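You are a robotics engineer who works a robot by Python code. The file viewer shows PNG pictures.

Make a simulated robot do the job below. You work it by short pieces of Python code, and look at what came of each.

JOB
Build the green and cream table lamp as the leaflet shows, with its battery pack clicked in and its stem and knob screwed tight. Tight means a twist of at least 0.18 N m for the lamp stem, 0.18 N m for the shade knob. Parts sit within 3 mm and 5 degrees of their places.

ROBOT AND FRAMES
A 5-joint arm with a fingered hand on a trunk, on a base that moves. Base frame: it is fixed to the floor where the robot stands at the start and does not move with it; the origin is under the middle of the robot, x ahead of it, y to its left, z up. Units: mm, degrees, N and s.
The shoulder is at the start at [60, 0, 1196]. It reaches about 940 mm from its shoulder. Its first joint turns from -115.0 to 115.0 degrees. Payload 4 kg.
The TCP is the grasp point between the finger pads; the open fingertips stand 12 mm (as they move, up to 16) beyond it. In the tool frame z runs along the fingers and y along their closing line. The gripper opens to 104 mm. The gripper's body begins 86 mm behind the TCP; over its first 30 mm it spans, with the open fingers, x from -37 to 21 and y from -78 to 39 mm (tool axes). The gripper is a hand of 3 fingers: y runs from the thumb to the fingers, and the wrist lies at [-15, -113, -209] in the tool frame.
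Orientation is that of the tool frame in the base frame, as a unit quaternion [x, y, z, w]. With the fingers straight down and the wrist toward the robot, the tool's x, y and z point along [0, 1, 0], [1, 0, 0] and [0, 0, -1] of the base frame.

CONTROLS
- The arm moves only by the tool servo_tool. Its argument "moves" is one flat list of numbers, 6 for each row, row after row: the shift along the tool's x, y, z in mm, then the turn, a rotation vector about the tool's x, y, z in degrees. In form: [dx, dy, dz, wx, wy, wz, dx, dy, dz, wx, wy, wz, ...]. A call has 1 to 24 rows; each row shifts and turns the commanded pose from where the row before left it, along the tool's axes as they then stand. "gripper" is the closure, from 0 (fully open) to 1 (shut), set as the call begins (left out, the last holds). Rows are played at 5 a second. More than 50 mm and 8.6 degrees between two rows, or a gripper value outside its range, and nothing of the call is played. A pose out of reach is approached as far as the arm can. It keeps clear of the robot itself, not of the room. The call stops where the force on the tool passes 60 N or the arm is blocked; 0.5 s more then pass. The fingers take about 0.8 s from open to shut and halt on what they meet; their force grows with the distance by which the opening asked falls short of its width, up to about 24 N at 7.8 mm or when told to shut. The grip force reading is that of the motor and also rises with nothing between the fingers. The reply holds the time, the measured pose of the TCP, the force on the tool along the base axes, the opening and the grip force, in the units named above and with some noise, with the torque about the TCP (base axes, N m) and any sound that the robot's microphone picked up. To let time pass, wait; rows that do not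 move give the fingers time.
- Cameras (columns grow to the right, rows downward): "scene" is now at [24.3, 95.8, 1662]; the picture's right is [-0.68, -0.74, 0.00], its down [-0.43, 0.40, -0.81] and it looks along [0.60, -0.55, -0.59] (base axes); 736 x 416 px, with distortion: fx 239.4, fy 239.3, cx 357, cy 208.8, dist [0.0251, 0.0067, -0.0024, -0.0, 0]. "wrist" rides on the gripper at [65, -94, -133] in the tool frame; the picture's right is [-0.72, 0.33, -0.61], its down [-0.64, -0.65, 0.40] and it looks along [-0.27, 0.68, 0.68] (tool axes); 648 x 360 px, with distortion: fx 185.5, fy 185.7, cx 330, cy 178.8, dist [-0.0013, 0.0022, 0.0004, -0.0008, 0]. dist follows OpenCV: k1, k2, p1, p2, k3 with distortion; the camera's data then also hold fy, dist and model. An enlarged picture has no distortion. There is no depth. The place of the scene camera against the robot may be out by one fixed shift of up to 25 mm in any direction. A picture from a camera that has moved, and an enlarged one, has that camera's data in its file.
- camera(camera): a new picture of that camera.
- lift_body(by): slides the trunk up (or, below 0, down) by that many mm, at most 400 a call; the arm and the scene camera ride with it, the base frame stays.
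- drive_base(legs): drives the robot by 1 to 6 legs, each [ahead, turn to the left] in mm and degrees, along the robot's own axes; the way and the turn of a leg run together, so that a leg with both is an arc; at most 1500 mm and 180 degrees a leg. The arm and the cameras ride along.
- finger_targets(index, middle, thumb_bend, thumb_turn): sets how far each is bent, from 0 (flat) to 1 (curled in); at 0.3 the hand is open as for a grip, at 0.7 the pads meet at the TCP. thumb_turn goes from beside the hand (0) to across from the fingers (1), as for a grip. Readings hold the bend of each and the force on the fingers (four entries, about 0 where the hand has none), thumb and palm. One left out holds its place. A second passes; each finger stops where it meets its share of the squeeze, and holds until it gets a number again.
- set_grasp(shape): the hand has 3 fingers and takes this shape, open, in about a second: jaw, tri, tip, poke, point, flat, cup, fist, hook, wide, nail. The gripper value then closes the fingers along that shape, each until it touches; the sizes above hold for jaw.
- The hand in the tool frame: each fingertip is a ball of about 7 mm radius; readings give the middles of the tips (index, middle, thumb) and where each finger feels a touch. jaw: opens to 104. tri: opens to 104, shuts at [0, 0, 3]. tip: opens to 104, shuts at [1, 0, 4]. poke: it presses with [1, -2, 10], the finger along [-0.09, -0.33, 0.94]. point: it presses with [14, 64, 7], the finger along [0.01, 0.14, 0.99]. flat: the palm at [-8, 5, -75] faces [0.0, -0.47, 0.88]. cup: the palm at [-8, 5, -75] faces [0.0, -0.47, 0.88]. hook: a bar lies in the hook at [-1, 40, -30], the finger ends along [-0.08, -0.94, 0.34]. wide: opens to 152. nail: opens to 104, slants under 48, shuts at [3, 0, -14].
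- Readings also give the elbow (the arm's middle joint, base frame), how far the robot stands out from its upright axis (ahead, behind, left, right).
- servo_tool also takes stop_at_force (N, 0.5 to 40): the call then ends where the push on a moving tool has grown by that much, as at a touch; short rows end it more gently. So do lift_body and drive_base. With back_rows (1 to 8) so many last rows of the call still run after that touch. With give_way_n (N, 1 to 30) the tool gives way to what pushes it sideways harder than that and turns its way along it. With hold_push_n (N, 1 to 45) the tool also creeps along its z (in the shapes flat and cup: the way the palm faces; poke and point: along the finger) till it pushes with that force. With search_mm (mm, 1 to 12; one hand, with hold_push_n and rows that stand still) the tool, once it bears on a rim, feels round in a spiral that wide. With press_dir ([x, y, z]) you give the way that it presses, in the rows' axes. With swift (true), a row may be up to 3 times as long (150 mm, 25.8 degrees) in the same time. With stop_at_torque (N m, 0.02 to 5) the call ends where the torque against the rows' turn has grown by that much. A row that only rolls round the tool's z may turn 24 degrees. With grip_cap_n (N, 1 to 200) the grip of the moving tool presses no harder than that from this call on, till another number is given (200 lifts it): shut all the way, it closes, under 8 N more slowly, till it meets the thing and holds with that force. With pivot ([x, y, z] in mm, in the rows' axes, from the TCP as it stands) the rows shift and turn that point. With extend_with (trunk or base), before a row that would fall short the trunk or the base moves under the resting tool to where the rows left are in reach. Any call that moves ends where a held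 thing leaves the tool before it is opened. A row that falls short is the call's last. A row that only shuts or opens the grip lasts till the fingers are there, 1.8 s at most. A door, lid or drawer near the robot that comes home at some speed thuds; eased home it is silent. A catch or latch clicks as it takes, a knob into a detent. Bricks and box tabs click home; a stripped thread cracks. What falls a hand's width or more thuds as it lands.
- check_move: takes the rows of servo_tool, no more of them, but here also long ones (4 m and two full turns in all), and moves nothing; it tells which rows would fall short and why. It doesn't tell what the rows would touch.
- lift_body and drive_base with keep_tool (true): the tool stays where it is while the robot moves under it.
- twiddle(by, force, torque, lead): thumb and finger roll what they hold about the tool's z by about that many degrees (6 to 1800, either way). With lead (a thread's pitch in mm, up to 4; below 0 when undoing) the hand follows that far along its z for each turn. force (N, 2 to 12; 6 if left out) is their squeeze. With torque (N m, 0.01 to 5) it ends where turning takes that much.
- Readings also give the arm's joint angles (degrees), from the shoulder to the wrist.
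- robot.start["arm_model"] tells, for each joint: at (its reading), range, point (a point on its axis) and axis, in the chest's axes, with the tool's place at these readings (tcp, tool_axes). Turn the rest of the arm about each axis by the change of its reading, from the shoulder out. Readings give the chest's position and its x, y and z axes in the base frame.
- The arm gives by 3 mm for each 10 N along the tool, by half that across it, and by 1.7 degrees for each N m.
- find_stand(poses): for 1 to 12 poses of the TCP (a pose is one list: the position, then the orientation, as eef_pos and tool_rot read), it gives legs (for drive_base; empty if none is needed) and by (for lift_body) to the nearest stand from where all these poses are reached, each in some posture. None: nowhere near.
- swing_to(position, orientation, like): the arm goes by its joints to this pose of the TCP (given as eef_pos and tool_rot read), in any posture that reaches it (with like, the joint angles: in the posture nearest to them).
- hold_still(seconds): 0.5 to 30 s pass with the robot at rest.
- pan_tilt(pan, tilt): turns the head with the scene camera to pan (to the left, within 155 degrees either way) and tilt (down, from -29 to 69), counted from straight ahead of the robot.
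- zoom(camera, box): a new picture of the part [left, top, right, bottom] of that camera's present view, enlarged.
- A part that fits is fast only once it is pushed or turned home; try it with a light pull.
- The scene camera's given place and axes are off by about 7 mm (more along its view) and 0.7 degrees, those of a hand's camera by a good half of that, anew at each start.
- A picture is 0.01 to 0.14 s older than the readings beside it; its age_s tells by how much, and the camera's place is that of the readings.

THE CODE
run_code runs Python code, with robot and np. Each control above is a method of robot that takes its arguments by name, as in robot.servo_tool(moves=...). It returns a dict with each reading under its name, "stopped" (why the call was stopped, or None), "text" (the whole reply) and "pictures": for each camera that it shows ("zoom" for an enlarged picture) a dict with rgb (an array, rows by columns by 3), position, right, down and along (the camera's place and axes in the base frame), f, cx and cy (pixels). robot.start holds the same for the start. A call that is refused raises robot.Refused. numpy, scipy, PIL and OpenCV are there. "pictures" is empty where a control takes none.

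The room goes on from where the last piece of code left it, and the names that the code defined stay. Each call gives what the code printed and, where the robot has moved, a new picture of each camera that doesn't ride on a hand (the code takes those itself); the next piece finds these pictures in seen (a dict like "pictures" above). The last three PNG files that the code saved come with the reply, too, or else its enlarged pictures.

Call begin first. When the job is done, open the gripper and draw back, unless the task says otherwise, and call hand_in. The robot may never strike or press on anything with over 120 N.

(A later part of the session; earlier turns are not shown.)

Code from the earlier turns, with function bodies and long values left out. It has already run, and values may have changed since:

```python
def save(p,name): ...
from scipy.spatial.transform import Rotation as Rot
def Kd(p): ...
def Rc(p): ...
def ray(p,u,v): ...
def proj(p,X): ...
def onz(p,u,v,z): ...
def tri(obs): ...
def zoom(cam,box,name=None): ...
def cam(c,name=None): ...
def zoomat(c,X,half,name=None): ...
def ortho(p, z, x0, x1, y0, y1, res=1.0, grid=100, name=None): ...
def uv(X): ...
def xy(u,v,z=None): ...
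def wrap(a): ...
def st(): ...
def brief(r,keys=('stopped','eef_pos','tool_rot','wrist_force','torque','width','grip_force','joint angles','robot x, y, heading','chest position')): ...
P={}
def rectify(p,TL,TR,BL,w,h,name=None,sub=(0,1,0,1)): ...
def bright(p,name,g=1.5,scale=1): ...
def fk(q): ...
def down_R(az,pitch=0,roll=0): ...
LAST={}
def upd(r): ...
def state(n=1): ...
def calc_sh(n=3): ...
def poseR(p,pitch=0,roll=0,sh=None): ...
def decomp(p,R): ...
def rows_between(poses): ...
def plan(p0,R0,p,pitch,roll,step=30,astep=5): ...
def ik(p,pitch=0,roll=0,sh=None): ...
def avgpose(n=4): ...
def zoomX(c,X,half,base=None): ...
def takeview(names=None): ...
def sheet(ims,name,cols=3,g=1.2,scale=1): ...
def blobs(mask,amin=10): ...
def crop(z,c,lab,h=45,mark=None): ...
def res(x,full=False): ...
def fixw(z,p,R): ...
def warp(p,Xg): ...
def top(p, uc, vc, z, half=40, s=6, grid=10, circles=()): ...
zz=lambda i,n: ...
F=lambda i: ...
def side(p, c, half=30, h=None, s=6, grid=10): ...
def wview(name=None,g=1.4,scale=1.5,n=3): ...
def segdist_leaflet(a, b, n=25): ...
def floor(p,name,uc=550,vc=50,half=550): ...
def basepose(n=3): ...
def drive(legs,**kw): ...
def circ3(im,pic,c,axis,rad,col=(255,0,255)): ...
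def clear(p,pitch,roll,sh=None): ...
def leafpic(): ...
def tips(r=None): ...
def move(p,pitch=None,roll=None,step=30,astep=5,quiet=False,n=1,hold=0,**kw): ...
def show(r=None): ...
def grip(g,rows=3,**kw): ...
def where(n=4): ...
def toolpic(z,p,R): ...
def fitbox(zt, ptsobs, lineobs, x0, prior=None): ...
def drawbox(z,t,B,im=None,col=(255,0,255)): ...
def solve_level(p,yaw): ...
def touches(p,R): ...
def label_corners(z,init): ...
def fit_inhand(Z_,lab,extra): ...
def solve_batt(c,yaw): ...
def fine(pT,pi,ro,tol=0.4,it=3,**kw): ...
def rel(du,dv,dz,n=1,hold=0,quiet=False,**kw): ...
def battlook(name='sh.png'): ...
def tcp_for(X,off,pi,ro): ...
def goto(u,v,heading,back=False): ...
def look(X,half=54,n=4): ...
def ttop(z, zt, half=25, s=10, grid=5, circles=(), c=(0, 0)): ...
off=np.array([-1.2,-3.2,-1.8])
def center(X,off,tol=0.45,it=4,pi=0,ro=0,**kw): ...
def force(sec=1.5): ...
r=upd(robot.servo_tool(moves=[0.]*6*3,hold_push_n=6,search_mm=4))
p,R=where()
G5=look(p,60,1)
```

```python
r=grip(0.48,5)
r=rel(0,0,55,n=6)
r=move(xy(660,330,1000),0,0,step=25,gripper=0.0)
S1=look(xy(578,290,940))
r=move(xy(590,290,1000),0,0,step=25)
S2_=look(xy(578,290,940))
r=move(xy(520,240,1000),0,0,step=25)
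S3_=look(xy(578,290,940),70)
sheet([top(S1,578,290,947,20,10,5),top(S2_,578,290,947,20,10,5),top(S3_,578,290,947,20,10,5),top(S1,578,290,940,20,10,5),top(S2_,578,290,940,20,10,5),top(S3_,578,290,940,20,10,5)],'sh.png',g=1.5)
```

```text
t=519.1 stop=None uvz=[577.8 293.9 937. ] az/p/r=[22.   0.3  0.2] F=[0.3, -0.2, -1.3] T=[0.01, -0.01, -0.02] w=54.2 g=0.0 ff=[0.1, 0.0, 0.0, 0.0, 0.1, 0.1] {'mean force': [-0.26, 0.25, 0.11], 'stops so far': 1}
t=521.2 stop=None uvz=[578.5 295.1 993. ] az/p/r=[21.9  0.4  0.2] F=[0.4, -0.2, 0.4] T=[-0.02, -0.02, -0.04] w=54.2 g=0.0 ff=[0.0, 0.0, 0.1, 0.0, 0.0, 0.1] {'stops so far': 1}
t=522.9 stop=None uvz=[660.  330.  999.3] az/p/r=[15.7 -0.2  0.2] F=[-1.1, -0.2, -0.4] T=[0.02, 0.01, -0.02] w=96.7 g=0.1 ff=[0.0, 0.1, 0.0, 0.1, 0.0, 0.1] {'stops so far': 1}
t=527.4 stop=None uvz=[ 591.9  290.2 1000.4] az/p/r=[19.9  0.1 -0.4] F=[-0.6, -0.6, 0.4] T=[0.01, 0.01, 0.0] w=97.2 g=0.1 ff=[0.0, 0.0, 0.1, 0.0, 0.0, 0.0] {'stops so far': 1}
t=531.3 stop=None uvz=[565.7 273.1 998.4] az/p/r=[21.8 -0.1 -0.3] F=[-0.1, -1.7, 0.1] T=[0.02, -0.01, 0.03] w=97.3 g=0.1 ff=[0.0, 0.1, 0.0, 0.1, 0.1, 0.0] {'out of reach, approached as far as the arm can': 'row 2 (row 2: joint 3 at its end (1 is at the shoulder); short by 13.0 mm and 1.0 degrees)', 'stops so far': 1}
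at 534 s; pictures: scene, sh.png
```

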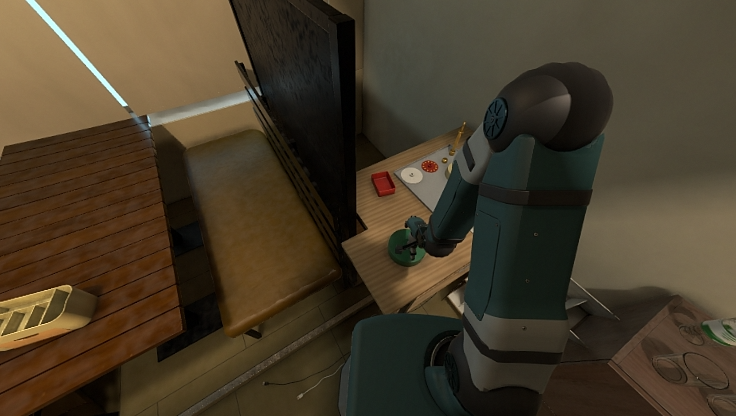

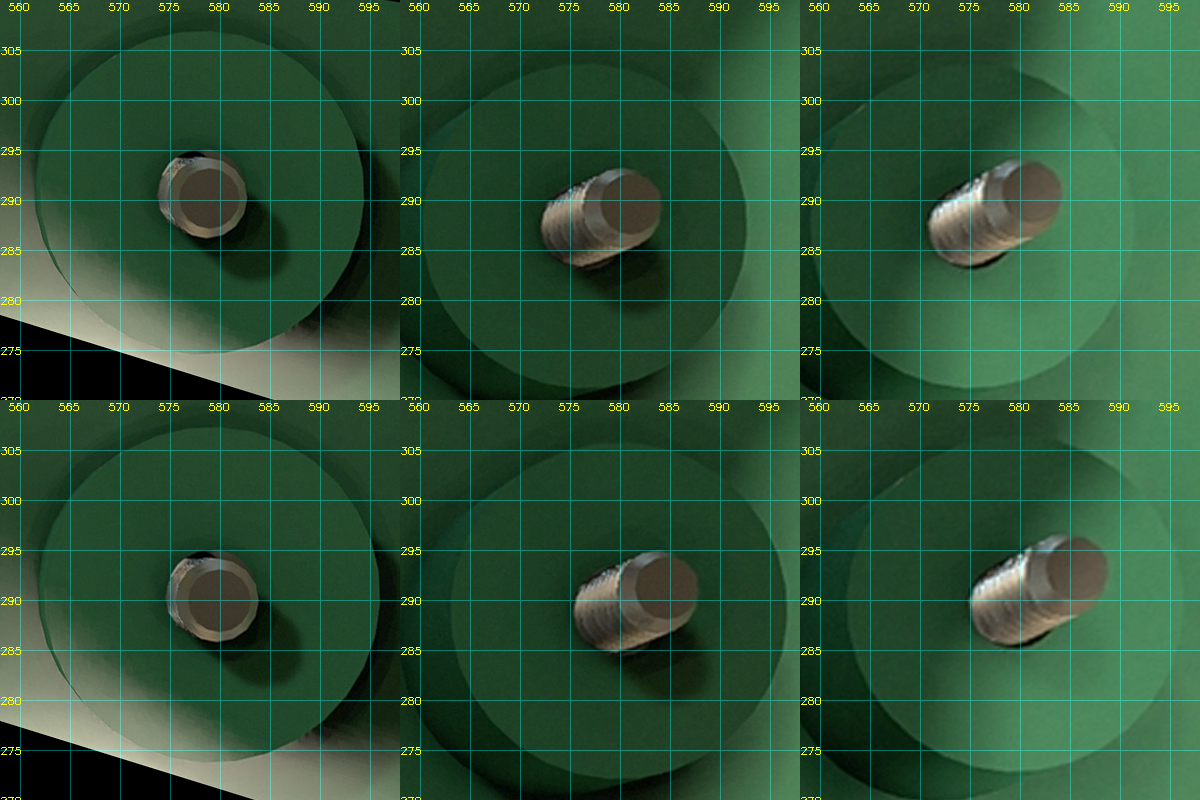

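```python
P['stud']=xy(579.3,290,948.3)
r=move(xy(600,310,1000),0,0,step=25)
r=upd(robot.set_grasp(shape='tip')); print(r['fingertips'],r['bend'],r['width'])
for g in (0.5,0.75,0.87,0.55):
    r=upd(robot.servo_tool(moves=[0.]*18,gripper=g)); print(g,r['fingertips'],r['width'])
    if g==0.87: sheet([look(np.array(r['eef_pos'])+[0,0,20],110,1),zoomX('scene',np.array(r['eef_pos']),50)],'sh.png',cols=2,g=1.7)
```

```text
t=537.4 stop=None uvz=[599.9 309.9 999.7] az/p/r=[20.5 -0.3  0. ] F=[-0.4, 0.8, -0.1] T=[-0.01, -0.01, 0.01] w=97.3 g=0.1 ff=[0.0, 0.1, 0.0, 0.0, 0.0, 0.1] {'stops so far': 1}
[[-0.5, 57.9, 2.1], [-8.5, -2.9, -43.6], [-0.6, -59.5, 1.6]] [0.31, 0.91, 0.3, 0.97] 98.2
0.5 [[0.2, 32.6, 3.9], [-8.6, -3.8, -47.8], [-0.2, -33.1, 3.8]] 50.6
0.75 [[0.6, 20.6, 4.1], [-8.6, -3.8, -47.8], [0.5, -20.7, 2.9]] 24.4
0.87 [[0.3, 13.6, 3.9], [-8.6, -3.8, -47.8], [0.1, -14.9, 2.8]] 12.9
0.55 [[0.1, 31.0, 4.2], [-8.6, -3.8, -47.8], [0.3, -31.1, 2.4]] 44.8
at 545 s; pictures: scene, sh.png
```

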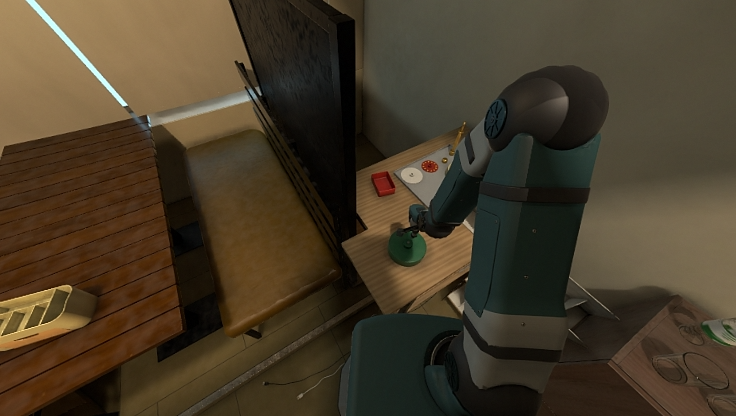

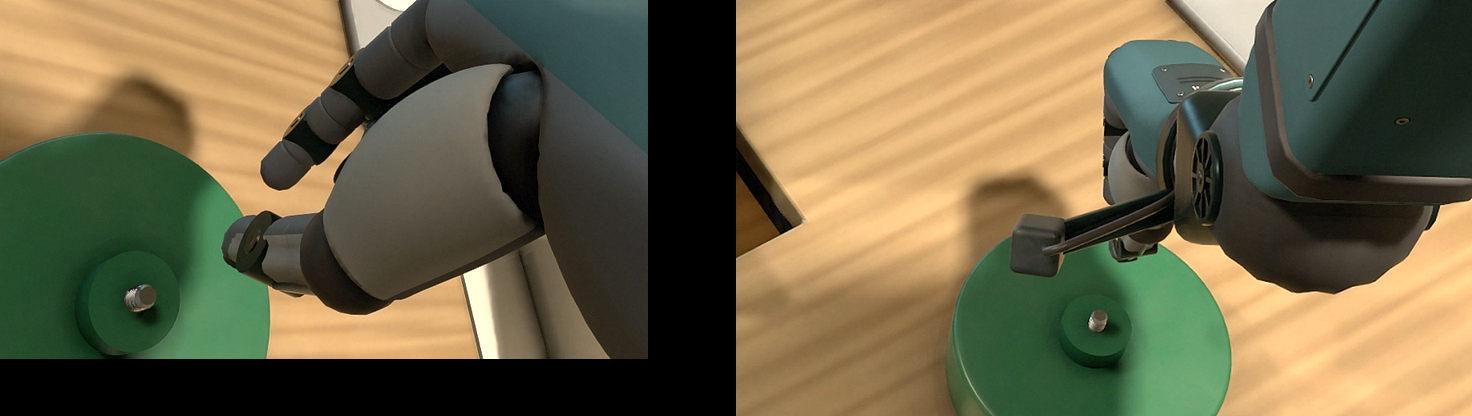

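```python
r=move(xy(579.3,290,960),0,0,step=12)
r=move(xy(579.3,290,938.5),0,0,step=4,n=3,stop_at_force=2); where()
r=upd(robot.finger_targets(middle=0.3)); print(r['fingertips'],r['bend'])
r=upd(robot.twiddle(by=30,force=4)); print(r['text'])
where()
sheet([look(np.array(r['eef_pos'])+[0,0,20],110,1),zoomX('scene',np.array(r['eef_pos']),50)],'sh.png',cols=2,g=1.7)
```

```text
t=547.1 stop=None uvz=[579.4 289.4 959.7] az/p/r=[21.3 -0.2  0.3] F=[-0.7, 0.0, -0.5] T=[0.02, -0.01, 0.01] w=44.8 g=0.0 ff=[0.0, 0.1, 0.1, 0.1, 0.1, 0.1] {'stops so far': 1}
t=550.2 stop=None uvz=[579.7 290.6 939.3] az/p/r=[21.4  0.1  0. ] F=[0.5, -0.3, 0.3] T=[0.0, 0.01, 0.02] w=44.8 g=0.1 ff=[0.1, 0.0, 0.0, 0.0, 0.0, 0.1] {'stops so far': 1}
avg uvz [579.6 290.4 939.4] az/p/r [21.4  0.1  0. ] Fmean [0.26, -0.04, 0.3]
[[1.9, 31.1, 4.3], [-10.7, 4.2, -25.5], [0.3, -31.1, 2.4]] [0.51, 0.8, 0.53, 1.0]
time: 553.5
eef_pos: [638.6, -111.3, 939.4]
tool_rot: [0.563, 0.826, 0.001, 0.0]
wrist_force: [-1.0, -0.6, -1.4]
torque: [0.03, 0.03, 0.0]
width: 47.5
grip_force: 0.0
shape: fingers
bend: [0.51, 0.8, 0.53, 1.0]
finger forces: [0.0, 0.0, 0.0, 0.0, 0.0, 0.0]
fingertips: [[1.9, 31.1, 4.3], [-10.7, 4.2, -25.5], [0.3, -31.1, 2.4]]
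joint angles: [-3.8, 46.0, 0.0, 138.7, 0.0, -41.8, 0.2]
elbow: [532.5, -171.4, 1505.7]
trunk travel left (down, up): [-809.0, 181.0]
robot x, y, heading: [218.1, -286.3, 17.9]
stands out: [508.0, 286.0, 326.0, 326.0]
chest position: [221.8, -287.4, 1296.6]
chest axes: [[0.9522, 0.3055, 0.0], [-0.3055, 0.9522, -0.0001], [0.0, 0.0001, 1.0]]
head pan, tilt: [5.0, 55.0]
stops so far: 1
fingers rolled: 0.0
strokes: 0
stopped: not in this shape
avg uvz [579.5 290.4 939.4] az/p/r [21.5  0.1  0. ] Fmean [-0.26, -0.19, 0.15]
at 556 s; pictures: scene, sh.png
```

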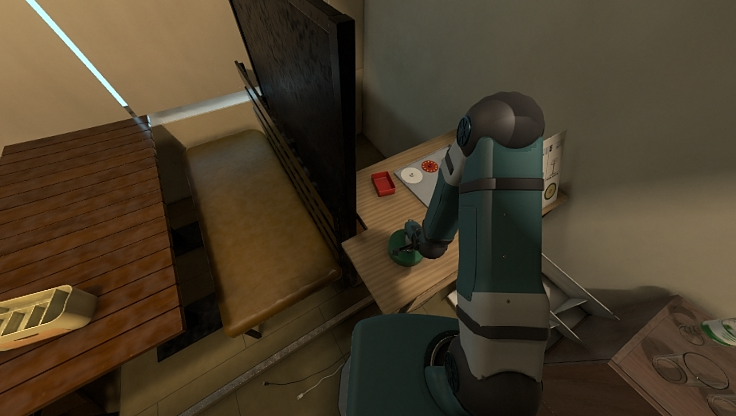

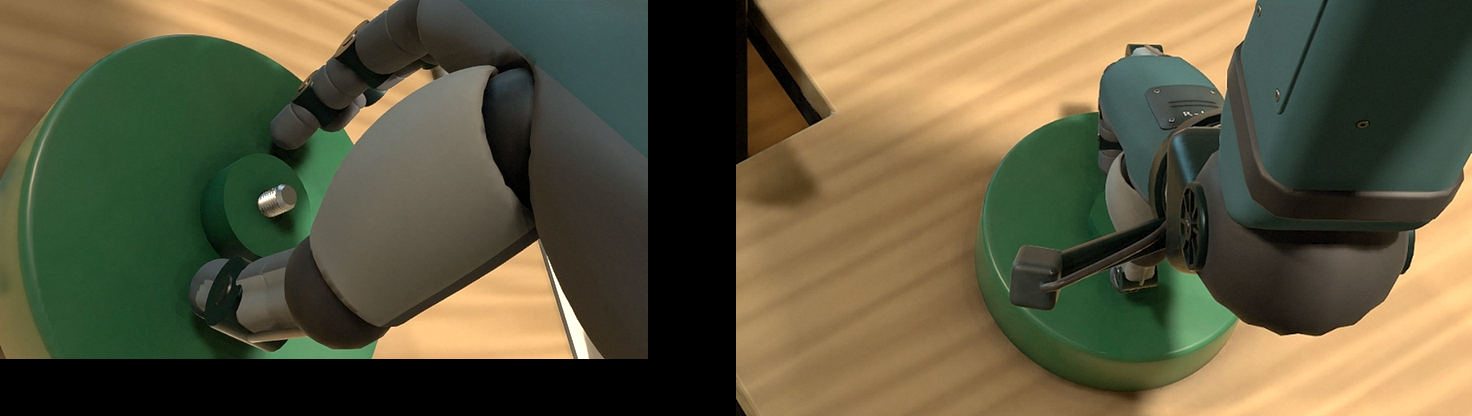

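```python
r=upd(robot.servo_tool(moves=[0.]*30,gripper=0.55)); print(r['shape'],r['fingertips'])
t0=r['time']
r=upd(robot.twiddle(by=30,force=4)); print(r['text'])
where()
sheet([look(np.array(r['eef_pos'])+[0,0,20],110,1),zoomX('scene',np.array(r['eef_pos']),50)],'sh.png',cols=2,g=1.7)
```

```text
tip [[-0.6, 30.3, 4.0], [-8.9, -3.8, -46.4], [0.3, -31.1, 2.4]]
time: 564.8
eef_pos: [638.8, -110.9, 938.1]
tool_rot: [0.564, 0.826, 0.002, 0.0]
wrist_force: [-0.2, 0.7, 0.4]
mean force: [0.09, 1.06, 0.12]
torque: [0.07, 0.0, -0.01]
width: 30.7
grip_force: 0.0
shape: tip
bend: [0.56, 0.92, 0.6, 1.0]
finger forces: [0.0, 0.1, 0.1, 0.0, 0.1, 0.1]
fingertips: [[7.4, 24.1, 5.1], [-8.8, -2.8, -45.7], [-6.5, -25.2, 4.6]]
joint angles: [-3.8, 46.2, 0.0, 138.7, 0.0, -42.0, 0.2]
elbow: [533.5, -169.0, 1502.4]
trunk travel left (down, up): [-809.0, 181.0]
robot x, y, heading: [218.1, -286.3, 17.9]
stands out: [498.0, 286.0, 326.0, 326.0]
chest position: [221.8, -287.4, 1296.6]
chest axes: [[0.9522, 0.3054, 0.0], [-0.3054, 0.9522, -0.0001], [0.0, 0.0001, 1.0]]
head pan, tilt: [5.0, 55.0]
stops so far: 1
fingers rolled: 29.0
strokes: 2
avg uvz [579.5 290.8 938. ] az/p/r [21.5  0.2  0.2] Fmean [0.17, -0.04, -0.59]
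at 567 s; pictures: scene, sh.png
```

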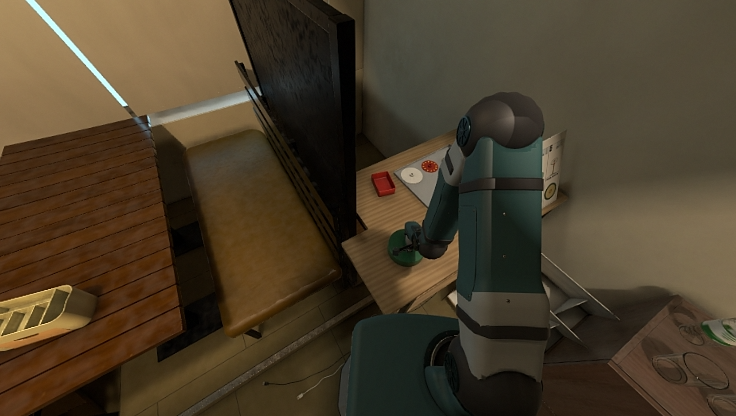

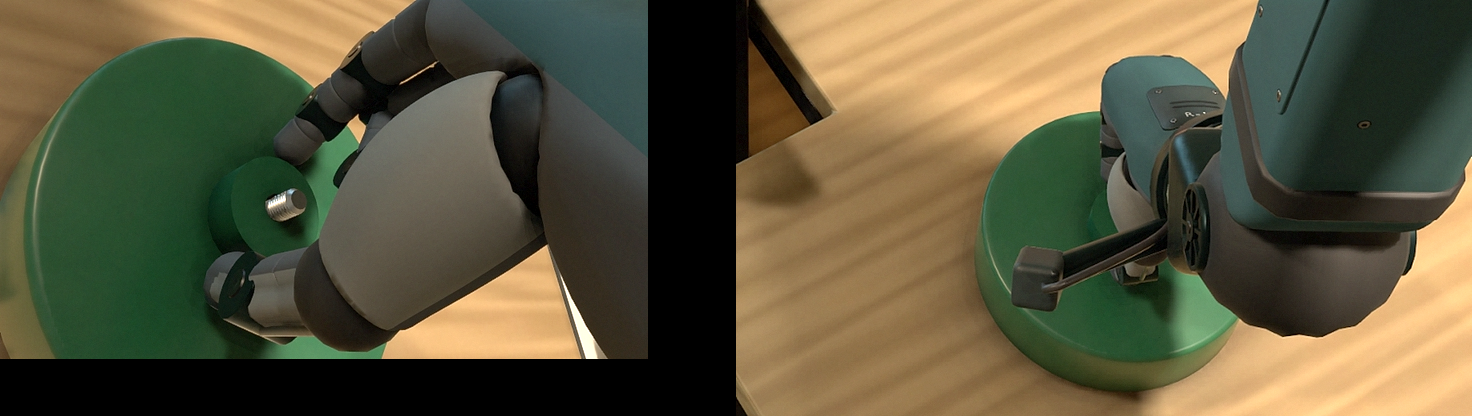

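```python
r=grip(0.45,4); print(r['fingertips'])
r=rel(0,0,60,n=5)
r=move(xy(620,340,1100),0,0,step=25)
r=move(xy(620,340,1250),0,0,step=25)
c,h=goto(572,-150,73)
d=np.array([620,10])-c[:2]
c,h=goto(620,10,None)
r=upd(robot.lift_body(by=120)); basepose(); show()
for z in (1200,1100,1049): print(clear(xy(1098.7,592.3,z),0,0),ik(xy(1098.7,592.3,z),0,0))
```

```text
t=568.8 stop=None uvz=[579.5 290.8 938. ] az/p/r=[21.5  0.2  0.2] F=[0.0, 1.0, 0.2] T=[0.03, 0.02, 0.01] w=56.3 g=0.1 ff=[0.1, 0.0, 0.0, 0.1, 0.1, 0.0] {'mean force': [-0.1, -0.24, -0.13], 'stops so far': 1}
[[0.3, 36.1, 4.8], [-9.8, -2.7, -46.0], [-0.2, -37.1, 2.6]]
t=570.8 stop=None uvz=[578.1 291.5 997.9] az/p/r=[21.8  0.2 -0. ] F=[-1.1, 0.2, -0.4] T=[0.01, 0.01, -0.02] w=56.3 g=0.1 ff=[0.1, 0.1, 0.0, 0.0, 0.0, 0.0] {'stops so far': 1}
t=572.6 stop=None uvz=[ 619.7  338.9 1101.1] az/p/r=[20.5  0.1 -0.1] F=[0.3, -0.4, 0.8] T=[-0.01, 0.01, 0.03] w=56.3 g=0.0 ff=[0.1, 0.0, 0.0, 0.0, 0.0, 0.0] {'stops so far': 1}
t=574.9 stop=None uvz=[ 620.1  340.9 1250.9] az/p/r=[20.6 -0.2 -0.1] F=[0.1, 0.0, -0.2] T=[0.0, 0.01, -0.01] w=56.3 g=0.1 ff=[0.0, 0.0, 0.0, 0.0, 0.0, 0.1] {'stops so far': 1}
drive None 8.2s [ 573.4 -153.8 1296.3] 71.6 sh [ 592.3  -96.9 1296.3] {'stops so far': 1}
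drive None 1.9s [ 619.7    8.7 1296.5] 74.2 sh [ 636.    66.5 1296.5] {'stops so far': 1}
t=594.7 stop=None uvz=[ 724.4  515.  1371.1] az/p/r=[40.6 -0.3  0.1] F=[0.0, 0.0, -0.5] T=[0.02, -0.01, 0.02] w=56.3 g=0.0 ff=[0.0, 0.0, 0.1, 0.0, 0.1, 0.0] {'mean force': [0.2, -0.16, -0.31], 'stops so far': 1}
233.522060652024 {'q': array([50.2, 78.5, 14.3]), 'e': array([ 832. , -270.5, 1601.7]), 'w': array([1126.9, -213.7, 1409.2]), 'R': array([[-0.2,  1. ,  0. ],
       [ 1. ,  0.2,  0. ],
       [ 0. ,  0. , -1. ]]), 'D': np.float64(585.1201069090723), 'ok': np.True_}
203.8021395523639 {'q': array([61.3, 75.6,  6. ]), 'e': array([ 862.5, -264.6, 1543.1]), 'w': array([1126.9, -213.7, 1309.2]), 'R': array([[-0.2,  1. ,  0. ],
       [ 1. ,  0.2,  0. ],
       [ 0. ,  0. , -1. ]]), 'D': np.float64(594.2773254207872), 'ok': np.True_}
179.06296191668906 {'q': array([67.9, 72.1,  3. ]), 'e': array([ 875.1, -262.2, 1506.1]), 'w': array([1126.9, -213.7, 1258.2]), 'R': array([[-0.2,  1. ,  0. ],
       [ 1. ,  0.2,  0. ],
       [ 0. ,  0. , -1. ]]), 'D': np.float64(605.2888066941964), 'ok': np.True_}
at 595 s; pictures: scene
```

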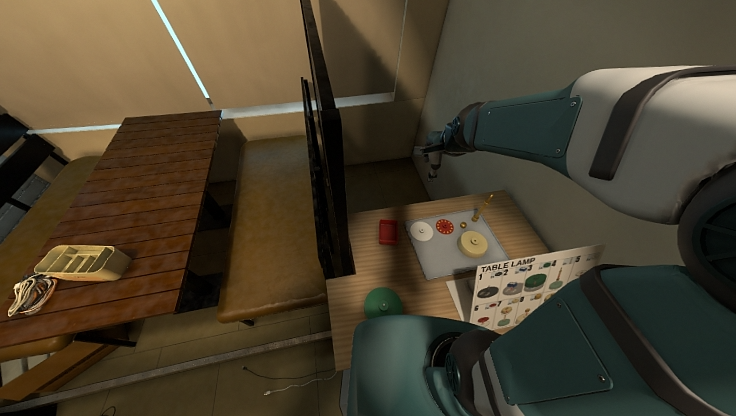

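```python
r=move(xy(1000,560,1250),0,0,step=30)
r=move(xy(1145,620,1130),0,0,step=25)
A1=look(xy(1098.7,592.3,1040),80)
r=move(xy(1098,592,1110),0,0,step=15,gripper=0.7)
A2=look(xy(1098.7,592.3,1040),80)
sheet([A1,A2],'sh.png',cols=2,g=1.5)
sheet([top(A,1098.7,592.3,z,20,10,5) for A in (A1,A2) for z in (1073,1024,910)],'sh2.png',cols=3,g=1.5)
```

```text
t=597.8 stop=None uvz=[1000.4  560.2 1249. ] az/p/r=[15.7 -0.1  0.4] F=[-0.3, -0.2, -0.3] T=[0.04, 0.03, 0.01] w=56.3 g=0.0 ff=[0.0, 0.0, 0.0, 0.1, 0.0, 0.0] {'stops so far': 1}
t=600.4 stop=None uvz=[1144.6  620.7 1131.2] az/p/r=[ 9.8 -0.1 -0.3] F=[-0.1, -0.8, 0.1] T=[-0.04, -0.01, 0.02] w=56.3 g=0.1 ff=[0.0, 0.0, 0.1, 0.2, 0.0, 0.0] {'stops so far': 1}
t=604.2 stop=None uvz=[1098.4  593.  1109.3] az/p/r=[11.   0.2  0.3] F=[1.1, -0.9, 0.1] T=[0.02, -0.01, -0.03] w=29.6 g=0.1 ff=[0.0, 0.0, 0.1, 0.0, 0.0, 0.0] {'stops so far': 1}
at 606 s; pictures: scene, sh.png, sh2.png
```

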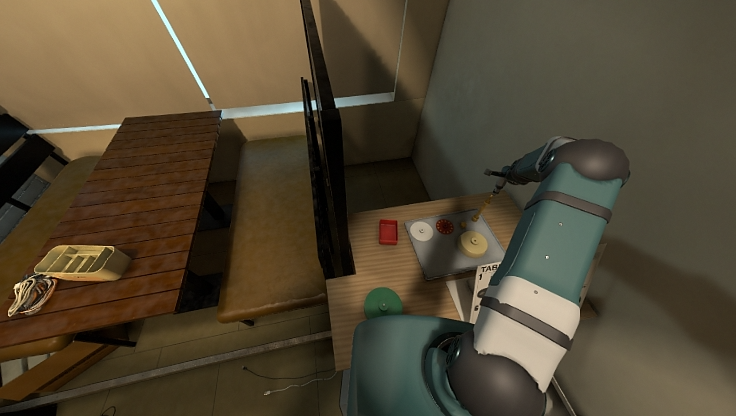

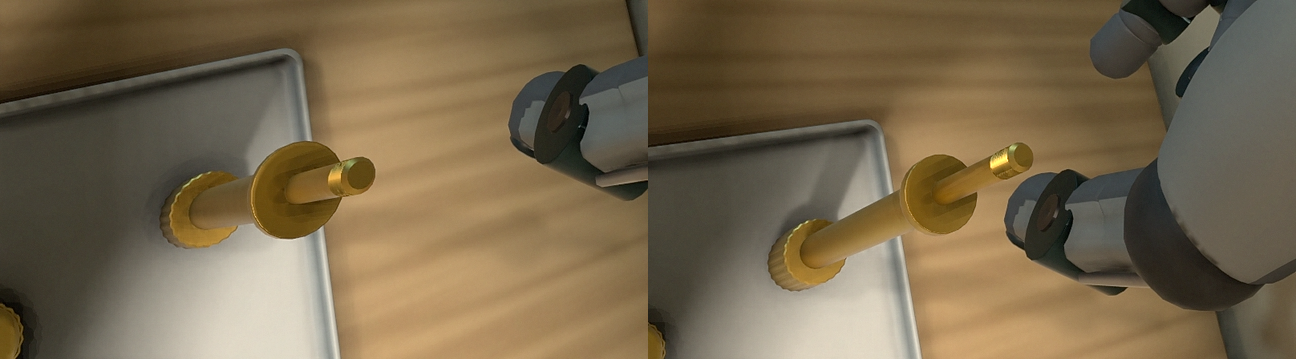

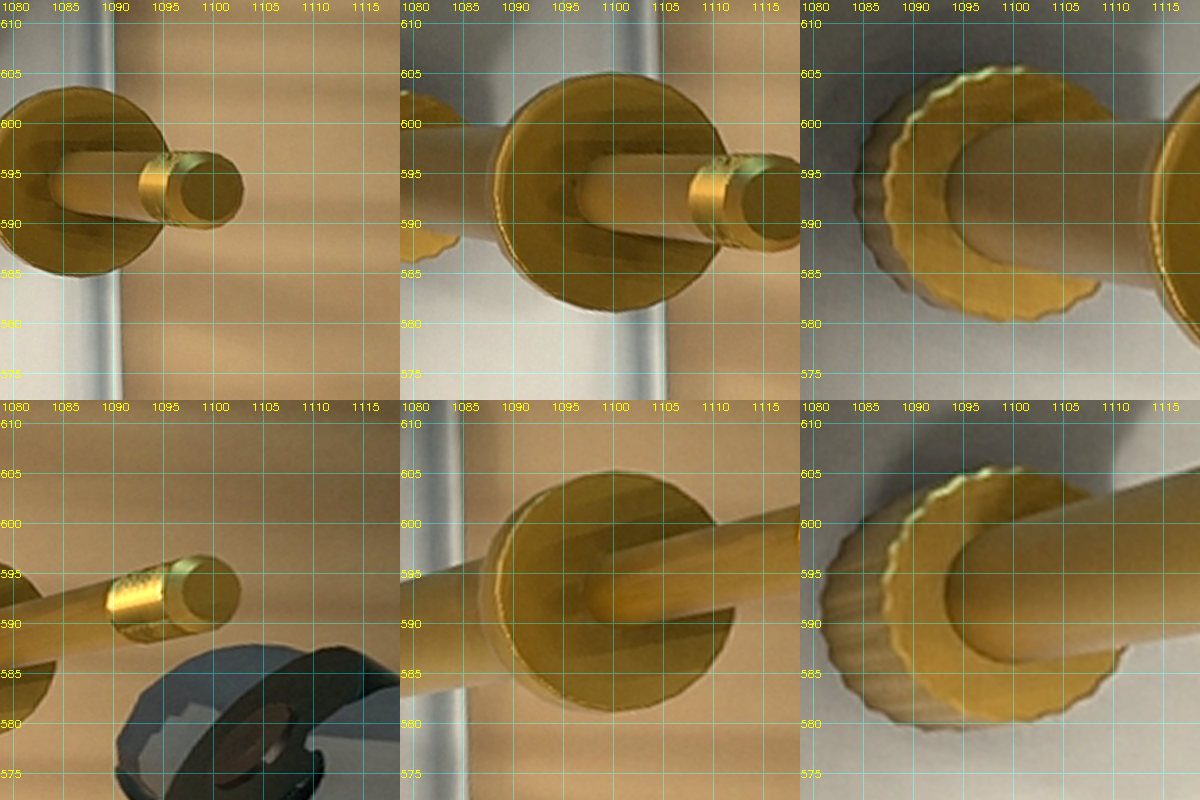

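```python
P['stemtop']=xy(1100,593.2,1073)
offp=np.array([0.3,-0.6,0])
r=move(tcp_for(xy(1100,593.2,1075),offp,0,0),0,0,step=8,n=3)
r=move(tcp_for(xy(1100,593.2,1050),offp,0,0),0,0,step=5,n=3,stop_at_force=1.5)
A3=look(xy(1100,593.2,1045),60); p,R=A3['pR']; print(uv(p),LAST['fingertips'],R.T@(P['stemtop']-p))
sheet([A3,ttop(A3,p[2]-1073,15,12),ttop(A3,p[2]-1024,15,12)],'sh.png',cols=3,g=1.5)
```

```text
t=609.2 stop=None uvz=[1101.   594.2 1073.5] az/p/r=[10.9  0.1  0.2] F=[0.5, 0.3, -0.2] T=[-0.03, -0.03, 0.01] w=30.5 g=0.0 ff=[0.1, 0.0, 0.1, 0.1, 0.0, 0.0] {'stops so far': 1}
t=612.2 stop=None uvz=[1099.7  592.6 1050. ] az/p/r=[10.9 -0.2 -0.2] F=[0.0, -0.4, 0.1] T=[-0.01, 0.0, -0.01] w=30.5 g=0.0 ff=[0.0, 0.0, 0.0, 0.1, 0.0, 0.1] {'stops so far': 1}
[1099.8  592.2 1050.2] [[0.9, 21.6, 3.8], [-9.3, -3.8, -46.7], [0.1, -24.2, 3.6]] [  0.5   0.9 -22.8]
at 614 s; pictures: scene, sh.png
```

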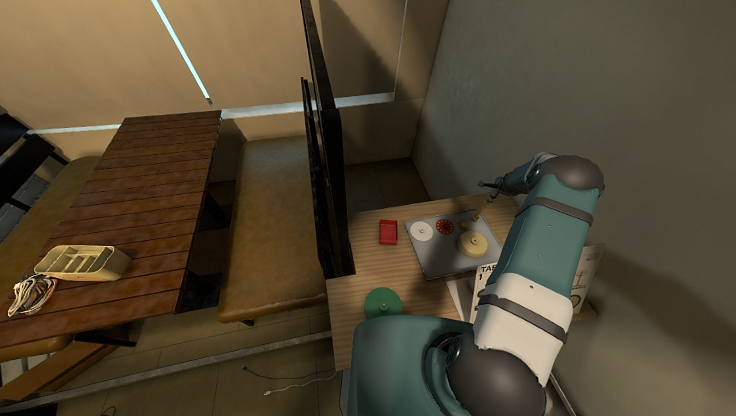

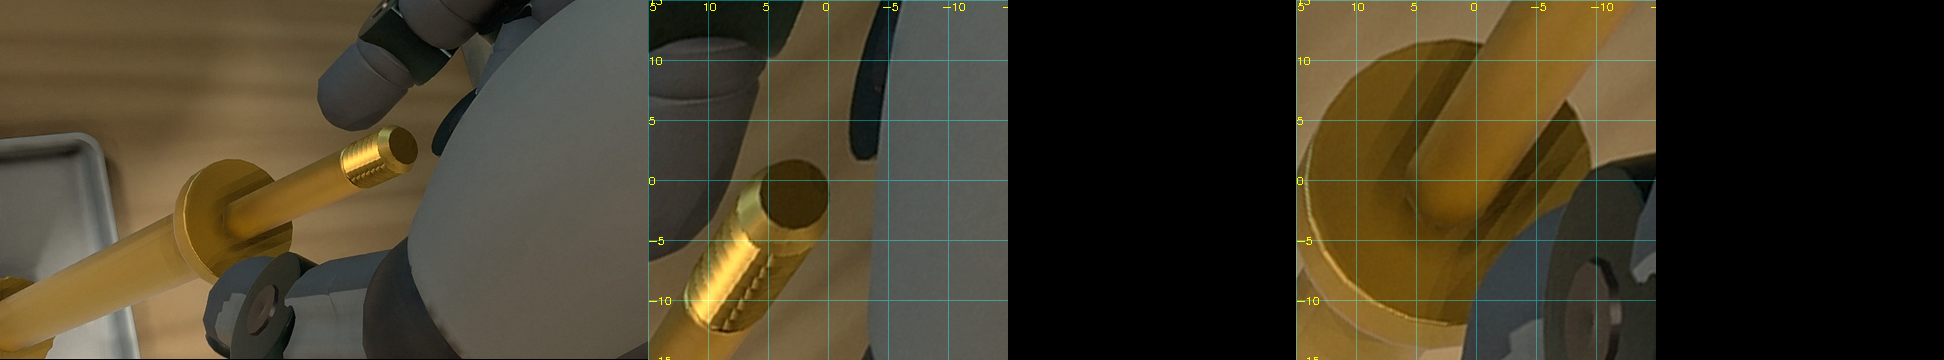

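```python
r=upd(robot.servo_tool(moves=[1.0,1.0,0,0,0,0]))
A3=look(xy(1100,593.2,1045),60); p,R=A3['pR']; print(uv(p),R.T@(P['stemtop']-p))
r=grip(0.85,4); print(r['fingertips'])
A4=look(xy(1100,593.2,1045),60,2)
sheet([ttop(A3,p[2]-1072,15,12),ttop(A3,p[2]-1023.5,15,12),ttop(A4,3.5,25,7.2)],'sh.png',cols=3,g=1.5)
```

```text
[1101.8  594.1 1050. ] [  0.7  -1.9 -23. ]
t=619.4 stop=stopped in row 4: the held thing left the tool; the commanded pose is now the measured one uvz=[1101.9  594.  1049.9] az/p/r=[10.8 -0.1 -0.2] F=[-0.1, 0.4, -0.7] T=[0.0, 0.01, 0.0] w=13.5 g=0.0 ff=[0.0, 0.0, 0.1, 0.0, 0.1, 0.0] {'mean force': [0.0, -0.01, 0.01], 'stops so far': 1, 'stopped in row 4': 'the held thing left the tool; the commanded pose is now the measured one'}
[[-0.3, 14.9, 4.5], [-8.7, -3.6, -48.5], [0.5, -15.6, 2.3]]
at 620 s; pictures: scene, sh.png
```

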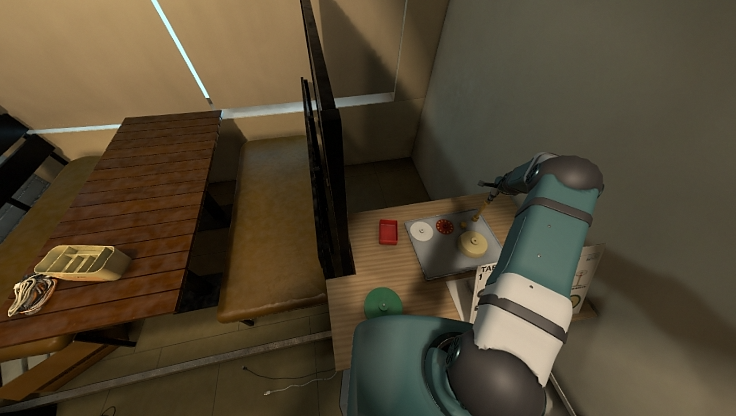

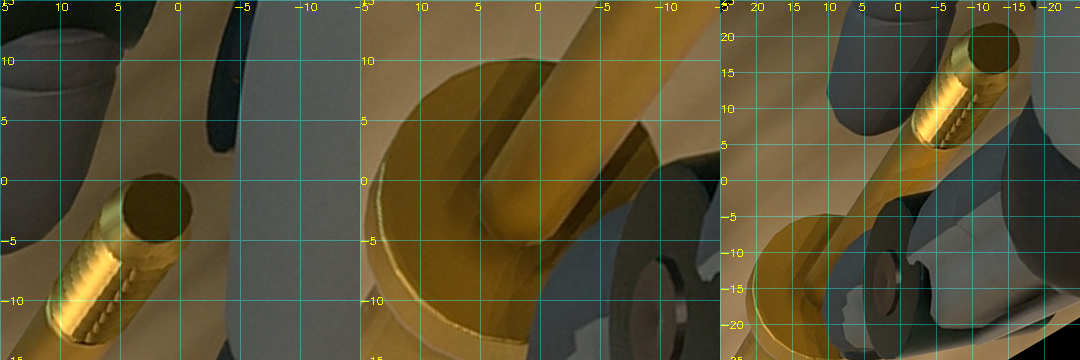

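```python
r=grip(1.0,8,grip_cap_n=7); print(r['fingertips'])
A4=look(xy(1100,593.2,1000),90,2); p4=A4['pR'][0]
r=grip(1.0,5,grip_cap_n=12); print(r['fingertips'])
r=rel(0,0,12,n=6)
A5=look(xy(1100,593.2,1012),90,2); print(force().tolist(),LAST['fingertips'])
sheet([A4,A5],'sh.png',cols=2,g=1.5,scale=1.3)
sheet([ttop(A,z,20,8,c=(0,0)) for A in (A4,A5) for z in (-22,26.5,140)],'sh2.png',cols=3,g=1.5)
```

```text
t=622.9 stop=None uvz=[1101.7  594.1 1050. ] az/p/r=[10.8 -0.1 -0.2] F=[0.4, 0.2, 1.0] T=[0.0, -0.01, 0.0] w=0.2 g=3.2 ff=[0.0, 0.0, 0.0, 0.0, 0.1, 0.0] {'mean force': [0.0, 0.12, 0.31], 'stops so far': 1}
[[0.7, 4.1, 3.9], [-8.5, -2.6, -54.0], [0.0, -6.4, 2.4]]
t=625.1 stop=None uvz=[1101.7  594.1 1050. ] az/p/r=[10.8 -0.1 -0.2] F=[0.3, -0.1, 0.4] T=[0.02, 0.01, 0.04] w=0.2 g=5.9 ff=[0.0, 0.0, 0.0, 0.0, 0.0, 0.1] {'mean force': [-0.29, 0.16, -0.01], 'stops so far': 1}
[[0.7, 4.1, 3.9], [-8.8, -3.1, -56.7], [-1.6, -4.8, 3.5]]
t=627.0 stop=None uvz=[1101.2  593.  1063. ] az/p/r=[10.8 -0.  -0.3] F=[0.6, 1.2, 0.8] T=[0.01, 0.02, 0.01] w=0.2 g=5.6 ff=[0.0, 0.0, 0.0, 0.0, 0.0, 0.0] {'stops so far': 1}
[-0.02, 0.22, 0.07] [[2.4, 4.4, 4.3], [-8.7, -2.9, -55.5], [-1.7, -5.8, 2.4]]
at 630 s; pictures: scene, sh.png, sh2.png
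```

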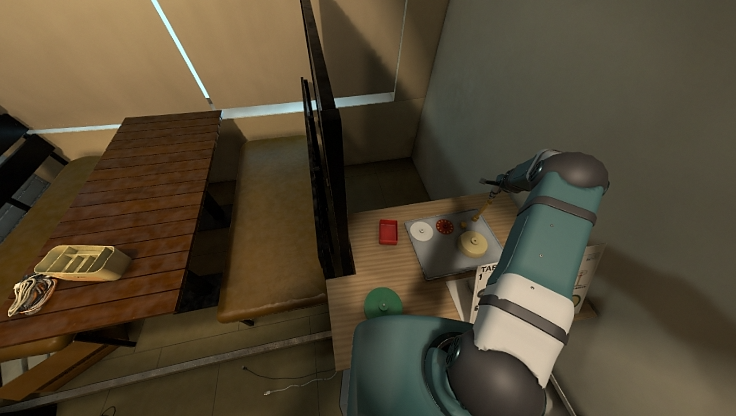

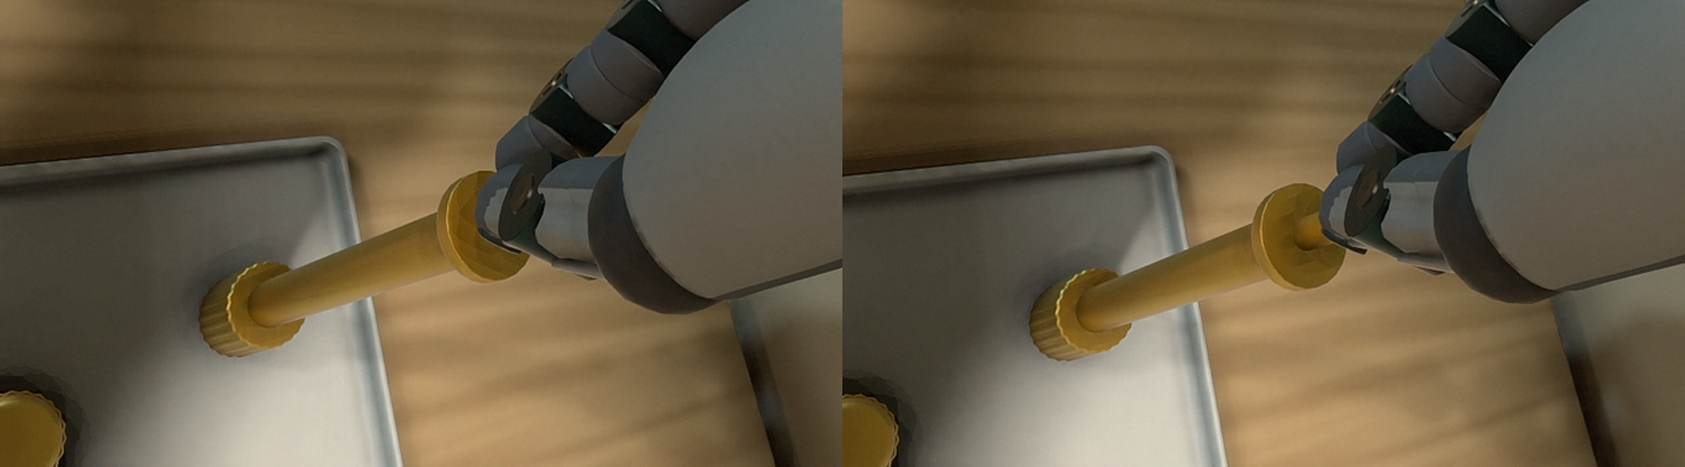

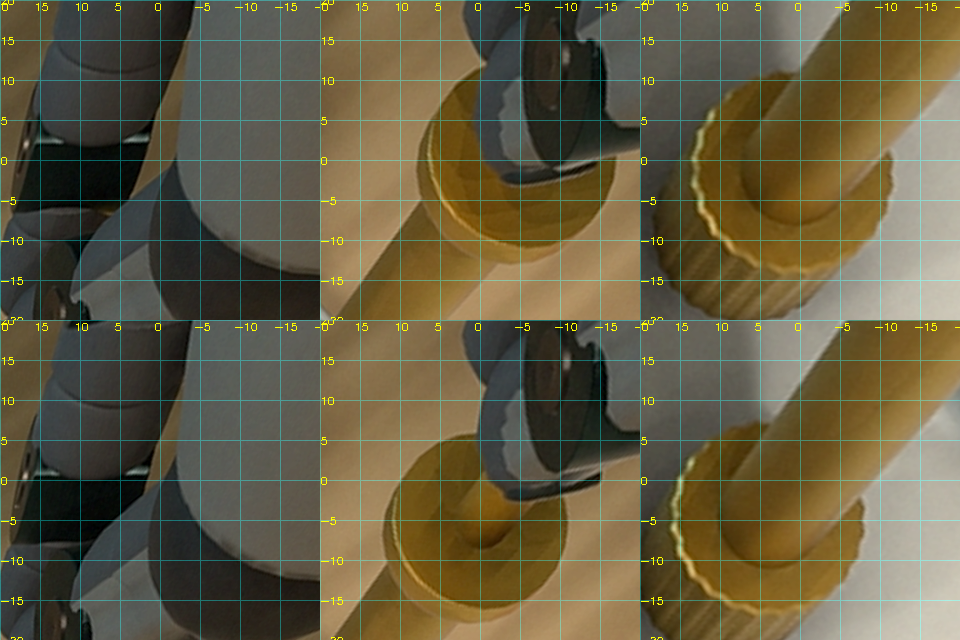

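```python
A6=look(xy(1100,593.2,1012),90,2); print(LAST['fingertips'])
for g in (0.96,0.92,0.88,0.8,0.7):
    r=grip(g,3,grip_cap_n=7)
robot.hold_still(seconds=2)
A7=look(xy(1100,593.2,1012),90,3); p,R=A7['pR']
sheet([A6,A7],'sh.png',cols=2,g=1.5,scale=1.3)
sheet([top(A7,1100,593.2,z,20,10,5) for z in (1072.5,1024,910)]+[ttop(A6,39.5,20,10)],'sh2.png',cols=4,g=1.5)
```

```text
[[2.4, 4.4, 4.3], [-8.7, -2.9, -55.5], [-1.7, -5.8, 2.4]]
t=636.1 stop=None uvz=[1101.2  593.1 1062.9] az/p/r=[10.8 -0.  -0.3] F=[0.6, 0.3, 0.5] T=[0.02, -0.02, -0.03] w=0.2 g=0.0 ff=[0.0, 0.0, 0.0, 0.1, 0.1, 0.0] {'mean force': [0.04, 0.19, 0.14], 'stops so far': 1}
t=642.1 stop=None uvz=[1101.2  593.1 1062.9] az/p/r=[10.8 -0.  -0.3] F=[-0.3, 0.2, 0.2] T=[-0.01, 0.0, 0.02] w=0.2 g=0.1 ff=[0.1, 0.0, 0.0, 0.1, 0.1, 0.0] {'mean force': [0.04, 0.06, 0.03], 'stops so far': 1}
t=643.4 stop=None uvz=[1101.3  593.  1062.9] az/p/r=[10.8 -0.  -0.3] F=[0.6, -0.2, -0.2] T=[0.01, 0.0, -0.02] w=10.7 g=0.1 ff=[0.1, 0.0, 0.0, 0.2, 0.0, 0.0] {'mean force': [0.09, 0.31, -0.2], 'stops so far': 1}
t=644.4 stop=None uvz=[1101.3  593.  1062.9] az/p/r=[10.8 -0.  -0.3] F=[1.1, 0.1, -0.1] T=[0.01, -0.04, 0.01] w=19.3 g=0.1 ff=[0.1, 0.1, 0.1, 0.0, 0.1, 0.0] {'mean force': [-0.22, -0.08, -0.02], 'stops so far': 1}
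t=645.4 stop=None uvz=[1101.3  593.  1062.9] az/p/r=[10.8 -0.  -0.3] F=[0.2, -0.5, 0.3] T=[0.0, -0.02, 0.01] w=29.1 g=0.0 ff=[0.0, 0.0, 0.0, 0.1, 0.1, 0.0] {'mean force': [-0.21, -0.22, -0.18], 'stops so far': 1}
at 649 s; pictures: scene, sh.png, sh2.png
```

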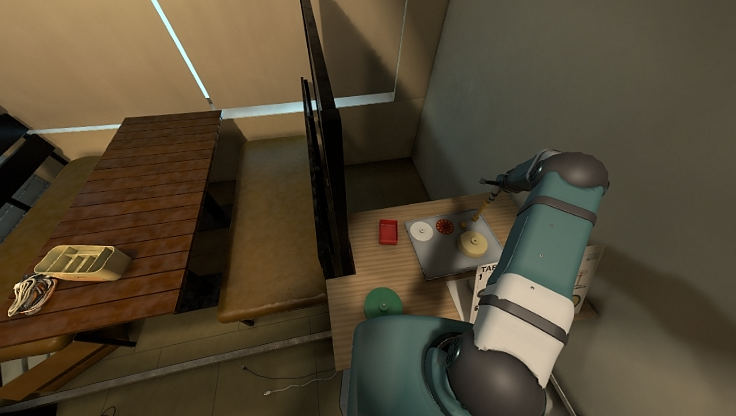

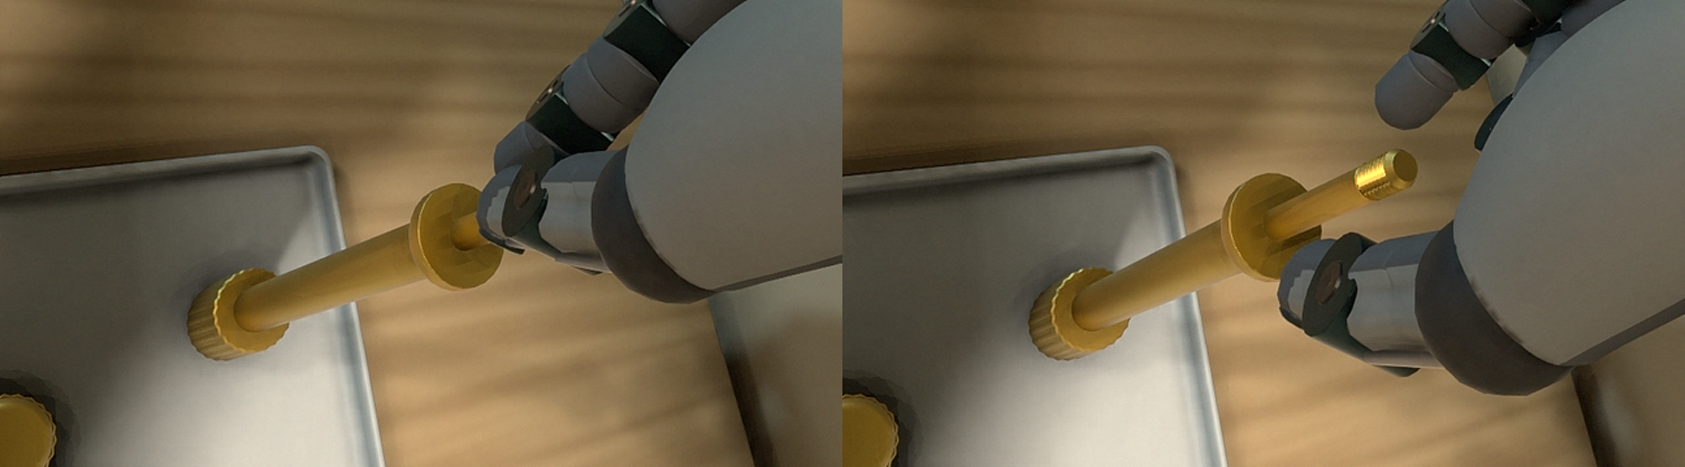

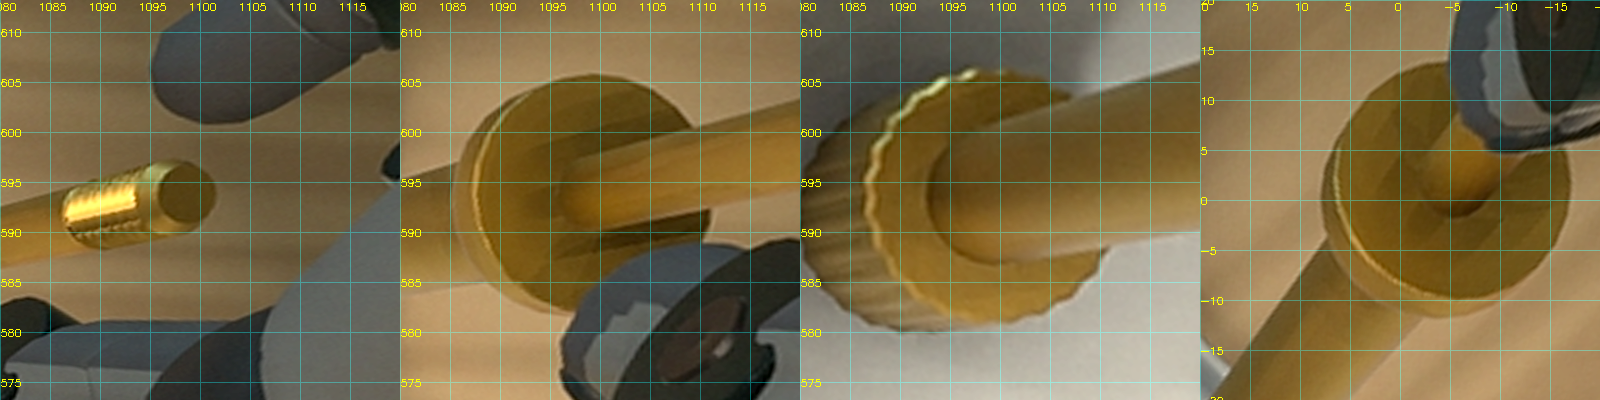

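```python
P['stemtop']=xy(1099.5,593.6,1072.5)
r=grip(0.55,3)
r=rel(0,0,55,n=6)
r=upd(robot.set_grasp(shape='jaw'))
r=grip(0.55,4); print(r['fingertips'])
offs=np.array([-0.9,0,0])
r=move(tcp_for(xy(1099.5,593.6,1070),offs,0,0),0,0,step=10,n=3)
r=move(tcp_for(xy(1099.5,593.6,1030),offs,0,0),0,0,step=6,n=3,stop_at_force=1.5)
r=move(tcp_for(xy(1099.5,593.6,1013),offs,0,0),0,0,step=3,n=3,stop_at_force=1.5)
A3=look(xy(1100,593.2,1000),100); p,R=A3['pR']; print(uv(p),LAST['fingertips'],R.T@(P['stemtop']-p))
sheet([A3,ttop(A3,p[2]-1024,15,12),ttop(A3,p[2]-910,15,12)],'sh.png',cols=3,g=1.5)
```

```text
t=650.0 stop=None uvz=[1101.3  593.  1062.9] az/p/r=[10.8 -0.  -0.3] F=[-0.3, 0.2, 0.8] T=[0.0, 0.0, -0.01] w=44.6 g=0.2 ff=[0.0, 0.0, 0.0, 0.1, 0.1, 0.1] {'mean force': [-0.16, 0.15, 0.01], 'stops so far': 1}
t=652.1 stop=None uvz=[1100.7  592.8 1118.6] az/p/r=[10.8 -0.1 -0.2] F=[-0.3, 0.4, -0.5] T=[-0.02, -0.01, -0.01] w=44.6 g=0.0 ff=[0.0, 0.0, 0.1, 0.1, 0.0, 0.0] {'stops so far': 1}
t=655.0 stop=None uvz=[1100.9  593.  1118.4] az/p/r=[10.8 -0.1 -0.2] F=[0.5, -0.8, 0.5] T=[-0.03, -0.02, 0.0] w=46.3 g=0.0 ff=[0.1, 0.1, 0.0, 0.0, 0.1, 0.0] {'mean force': [-0.07, -0.09, 0.15], 'stops so far': 1}
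[[6.5, 30.8, 3.4], [-11.3, 30.9, 3.6], [0.2, -31.3, 3.3]]
t=658.0 stop=None uvz=[1097.9  594.8 1069.2] az/p/r=[11.1 -0.2 -0. ] F=[-0.1, -0.3, -0.1] T=[-0.02, -0.02, 0.03] w=46.8 g=0.1 ff=[0.0, 0.0, 0.1, 0.0, 0.1, 0.0] {'stops so far': 1}
t=661.5 stop=None uvz=[1099.5  594.6 1029.4] az/p/r=[11.  -0.1 -0.2] F=[0.4, 0.1, 0.2] T=[-0.03, 0.0, 0.0] w=46.8 g=0.0 ff=[0.0, 0.0, 0.1, 0.1, 0.0, 0.0] {'stops so far': 1}
t=664.6 stop=None uvz=[1099.4  594.  1013.5] az/p/r=[10.9 -0.1 -0.2] F=[0.2, 0.7, 0.0] T=[0.0, 0.01, -0.02] w=46.8 g=0.0 ff=[0.0, 0.0, 0.0, 0.0, 0.0, 0.0] {'stops so far': 1}
[1099.5  594.  1013.8] [[6.5, 30.8, 3.4], [-11.3, 30.9, 3.6], [0.2, -31.3, 3.3]] [ -0.4  -0.4 -58.7]
at 667 s; pictures: scene, sh.png
```

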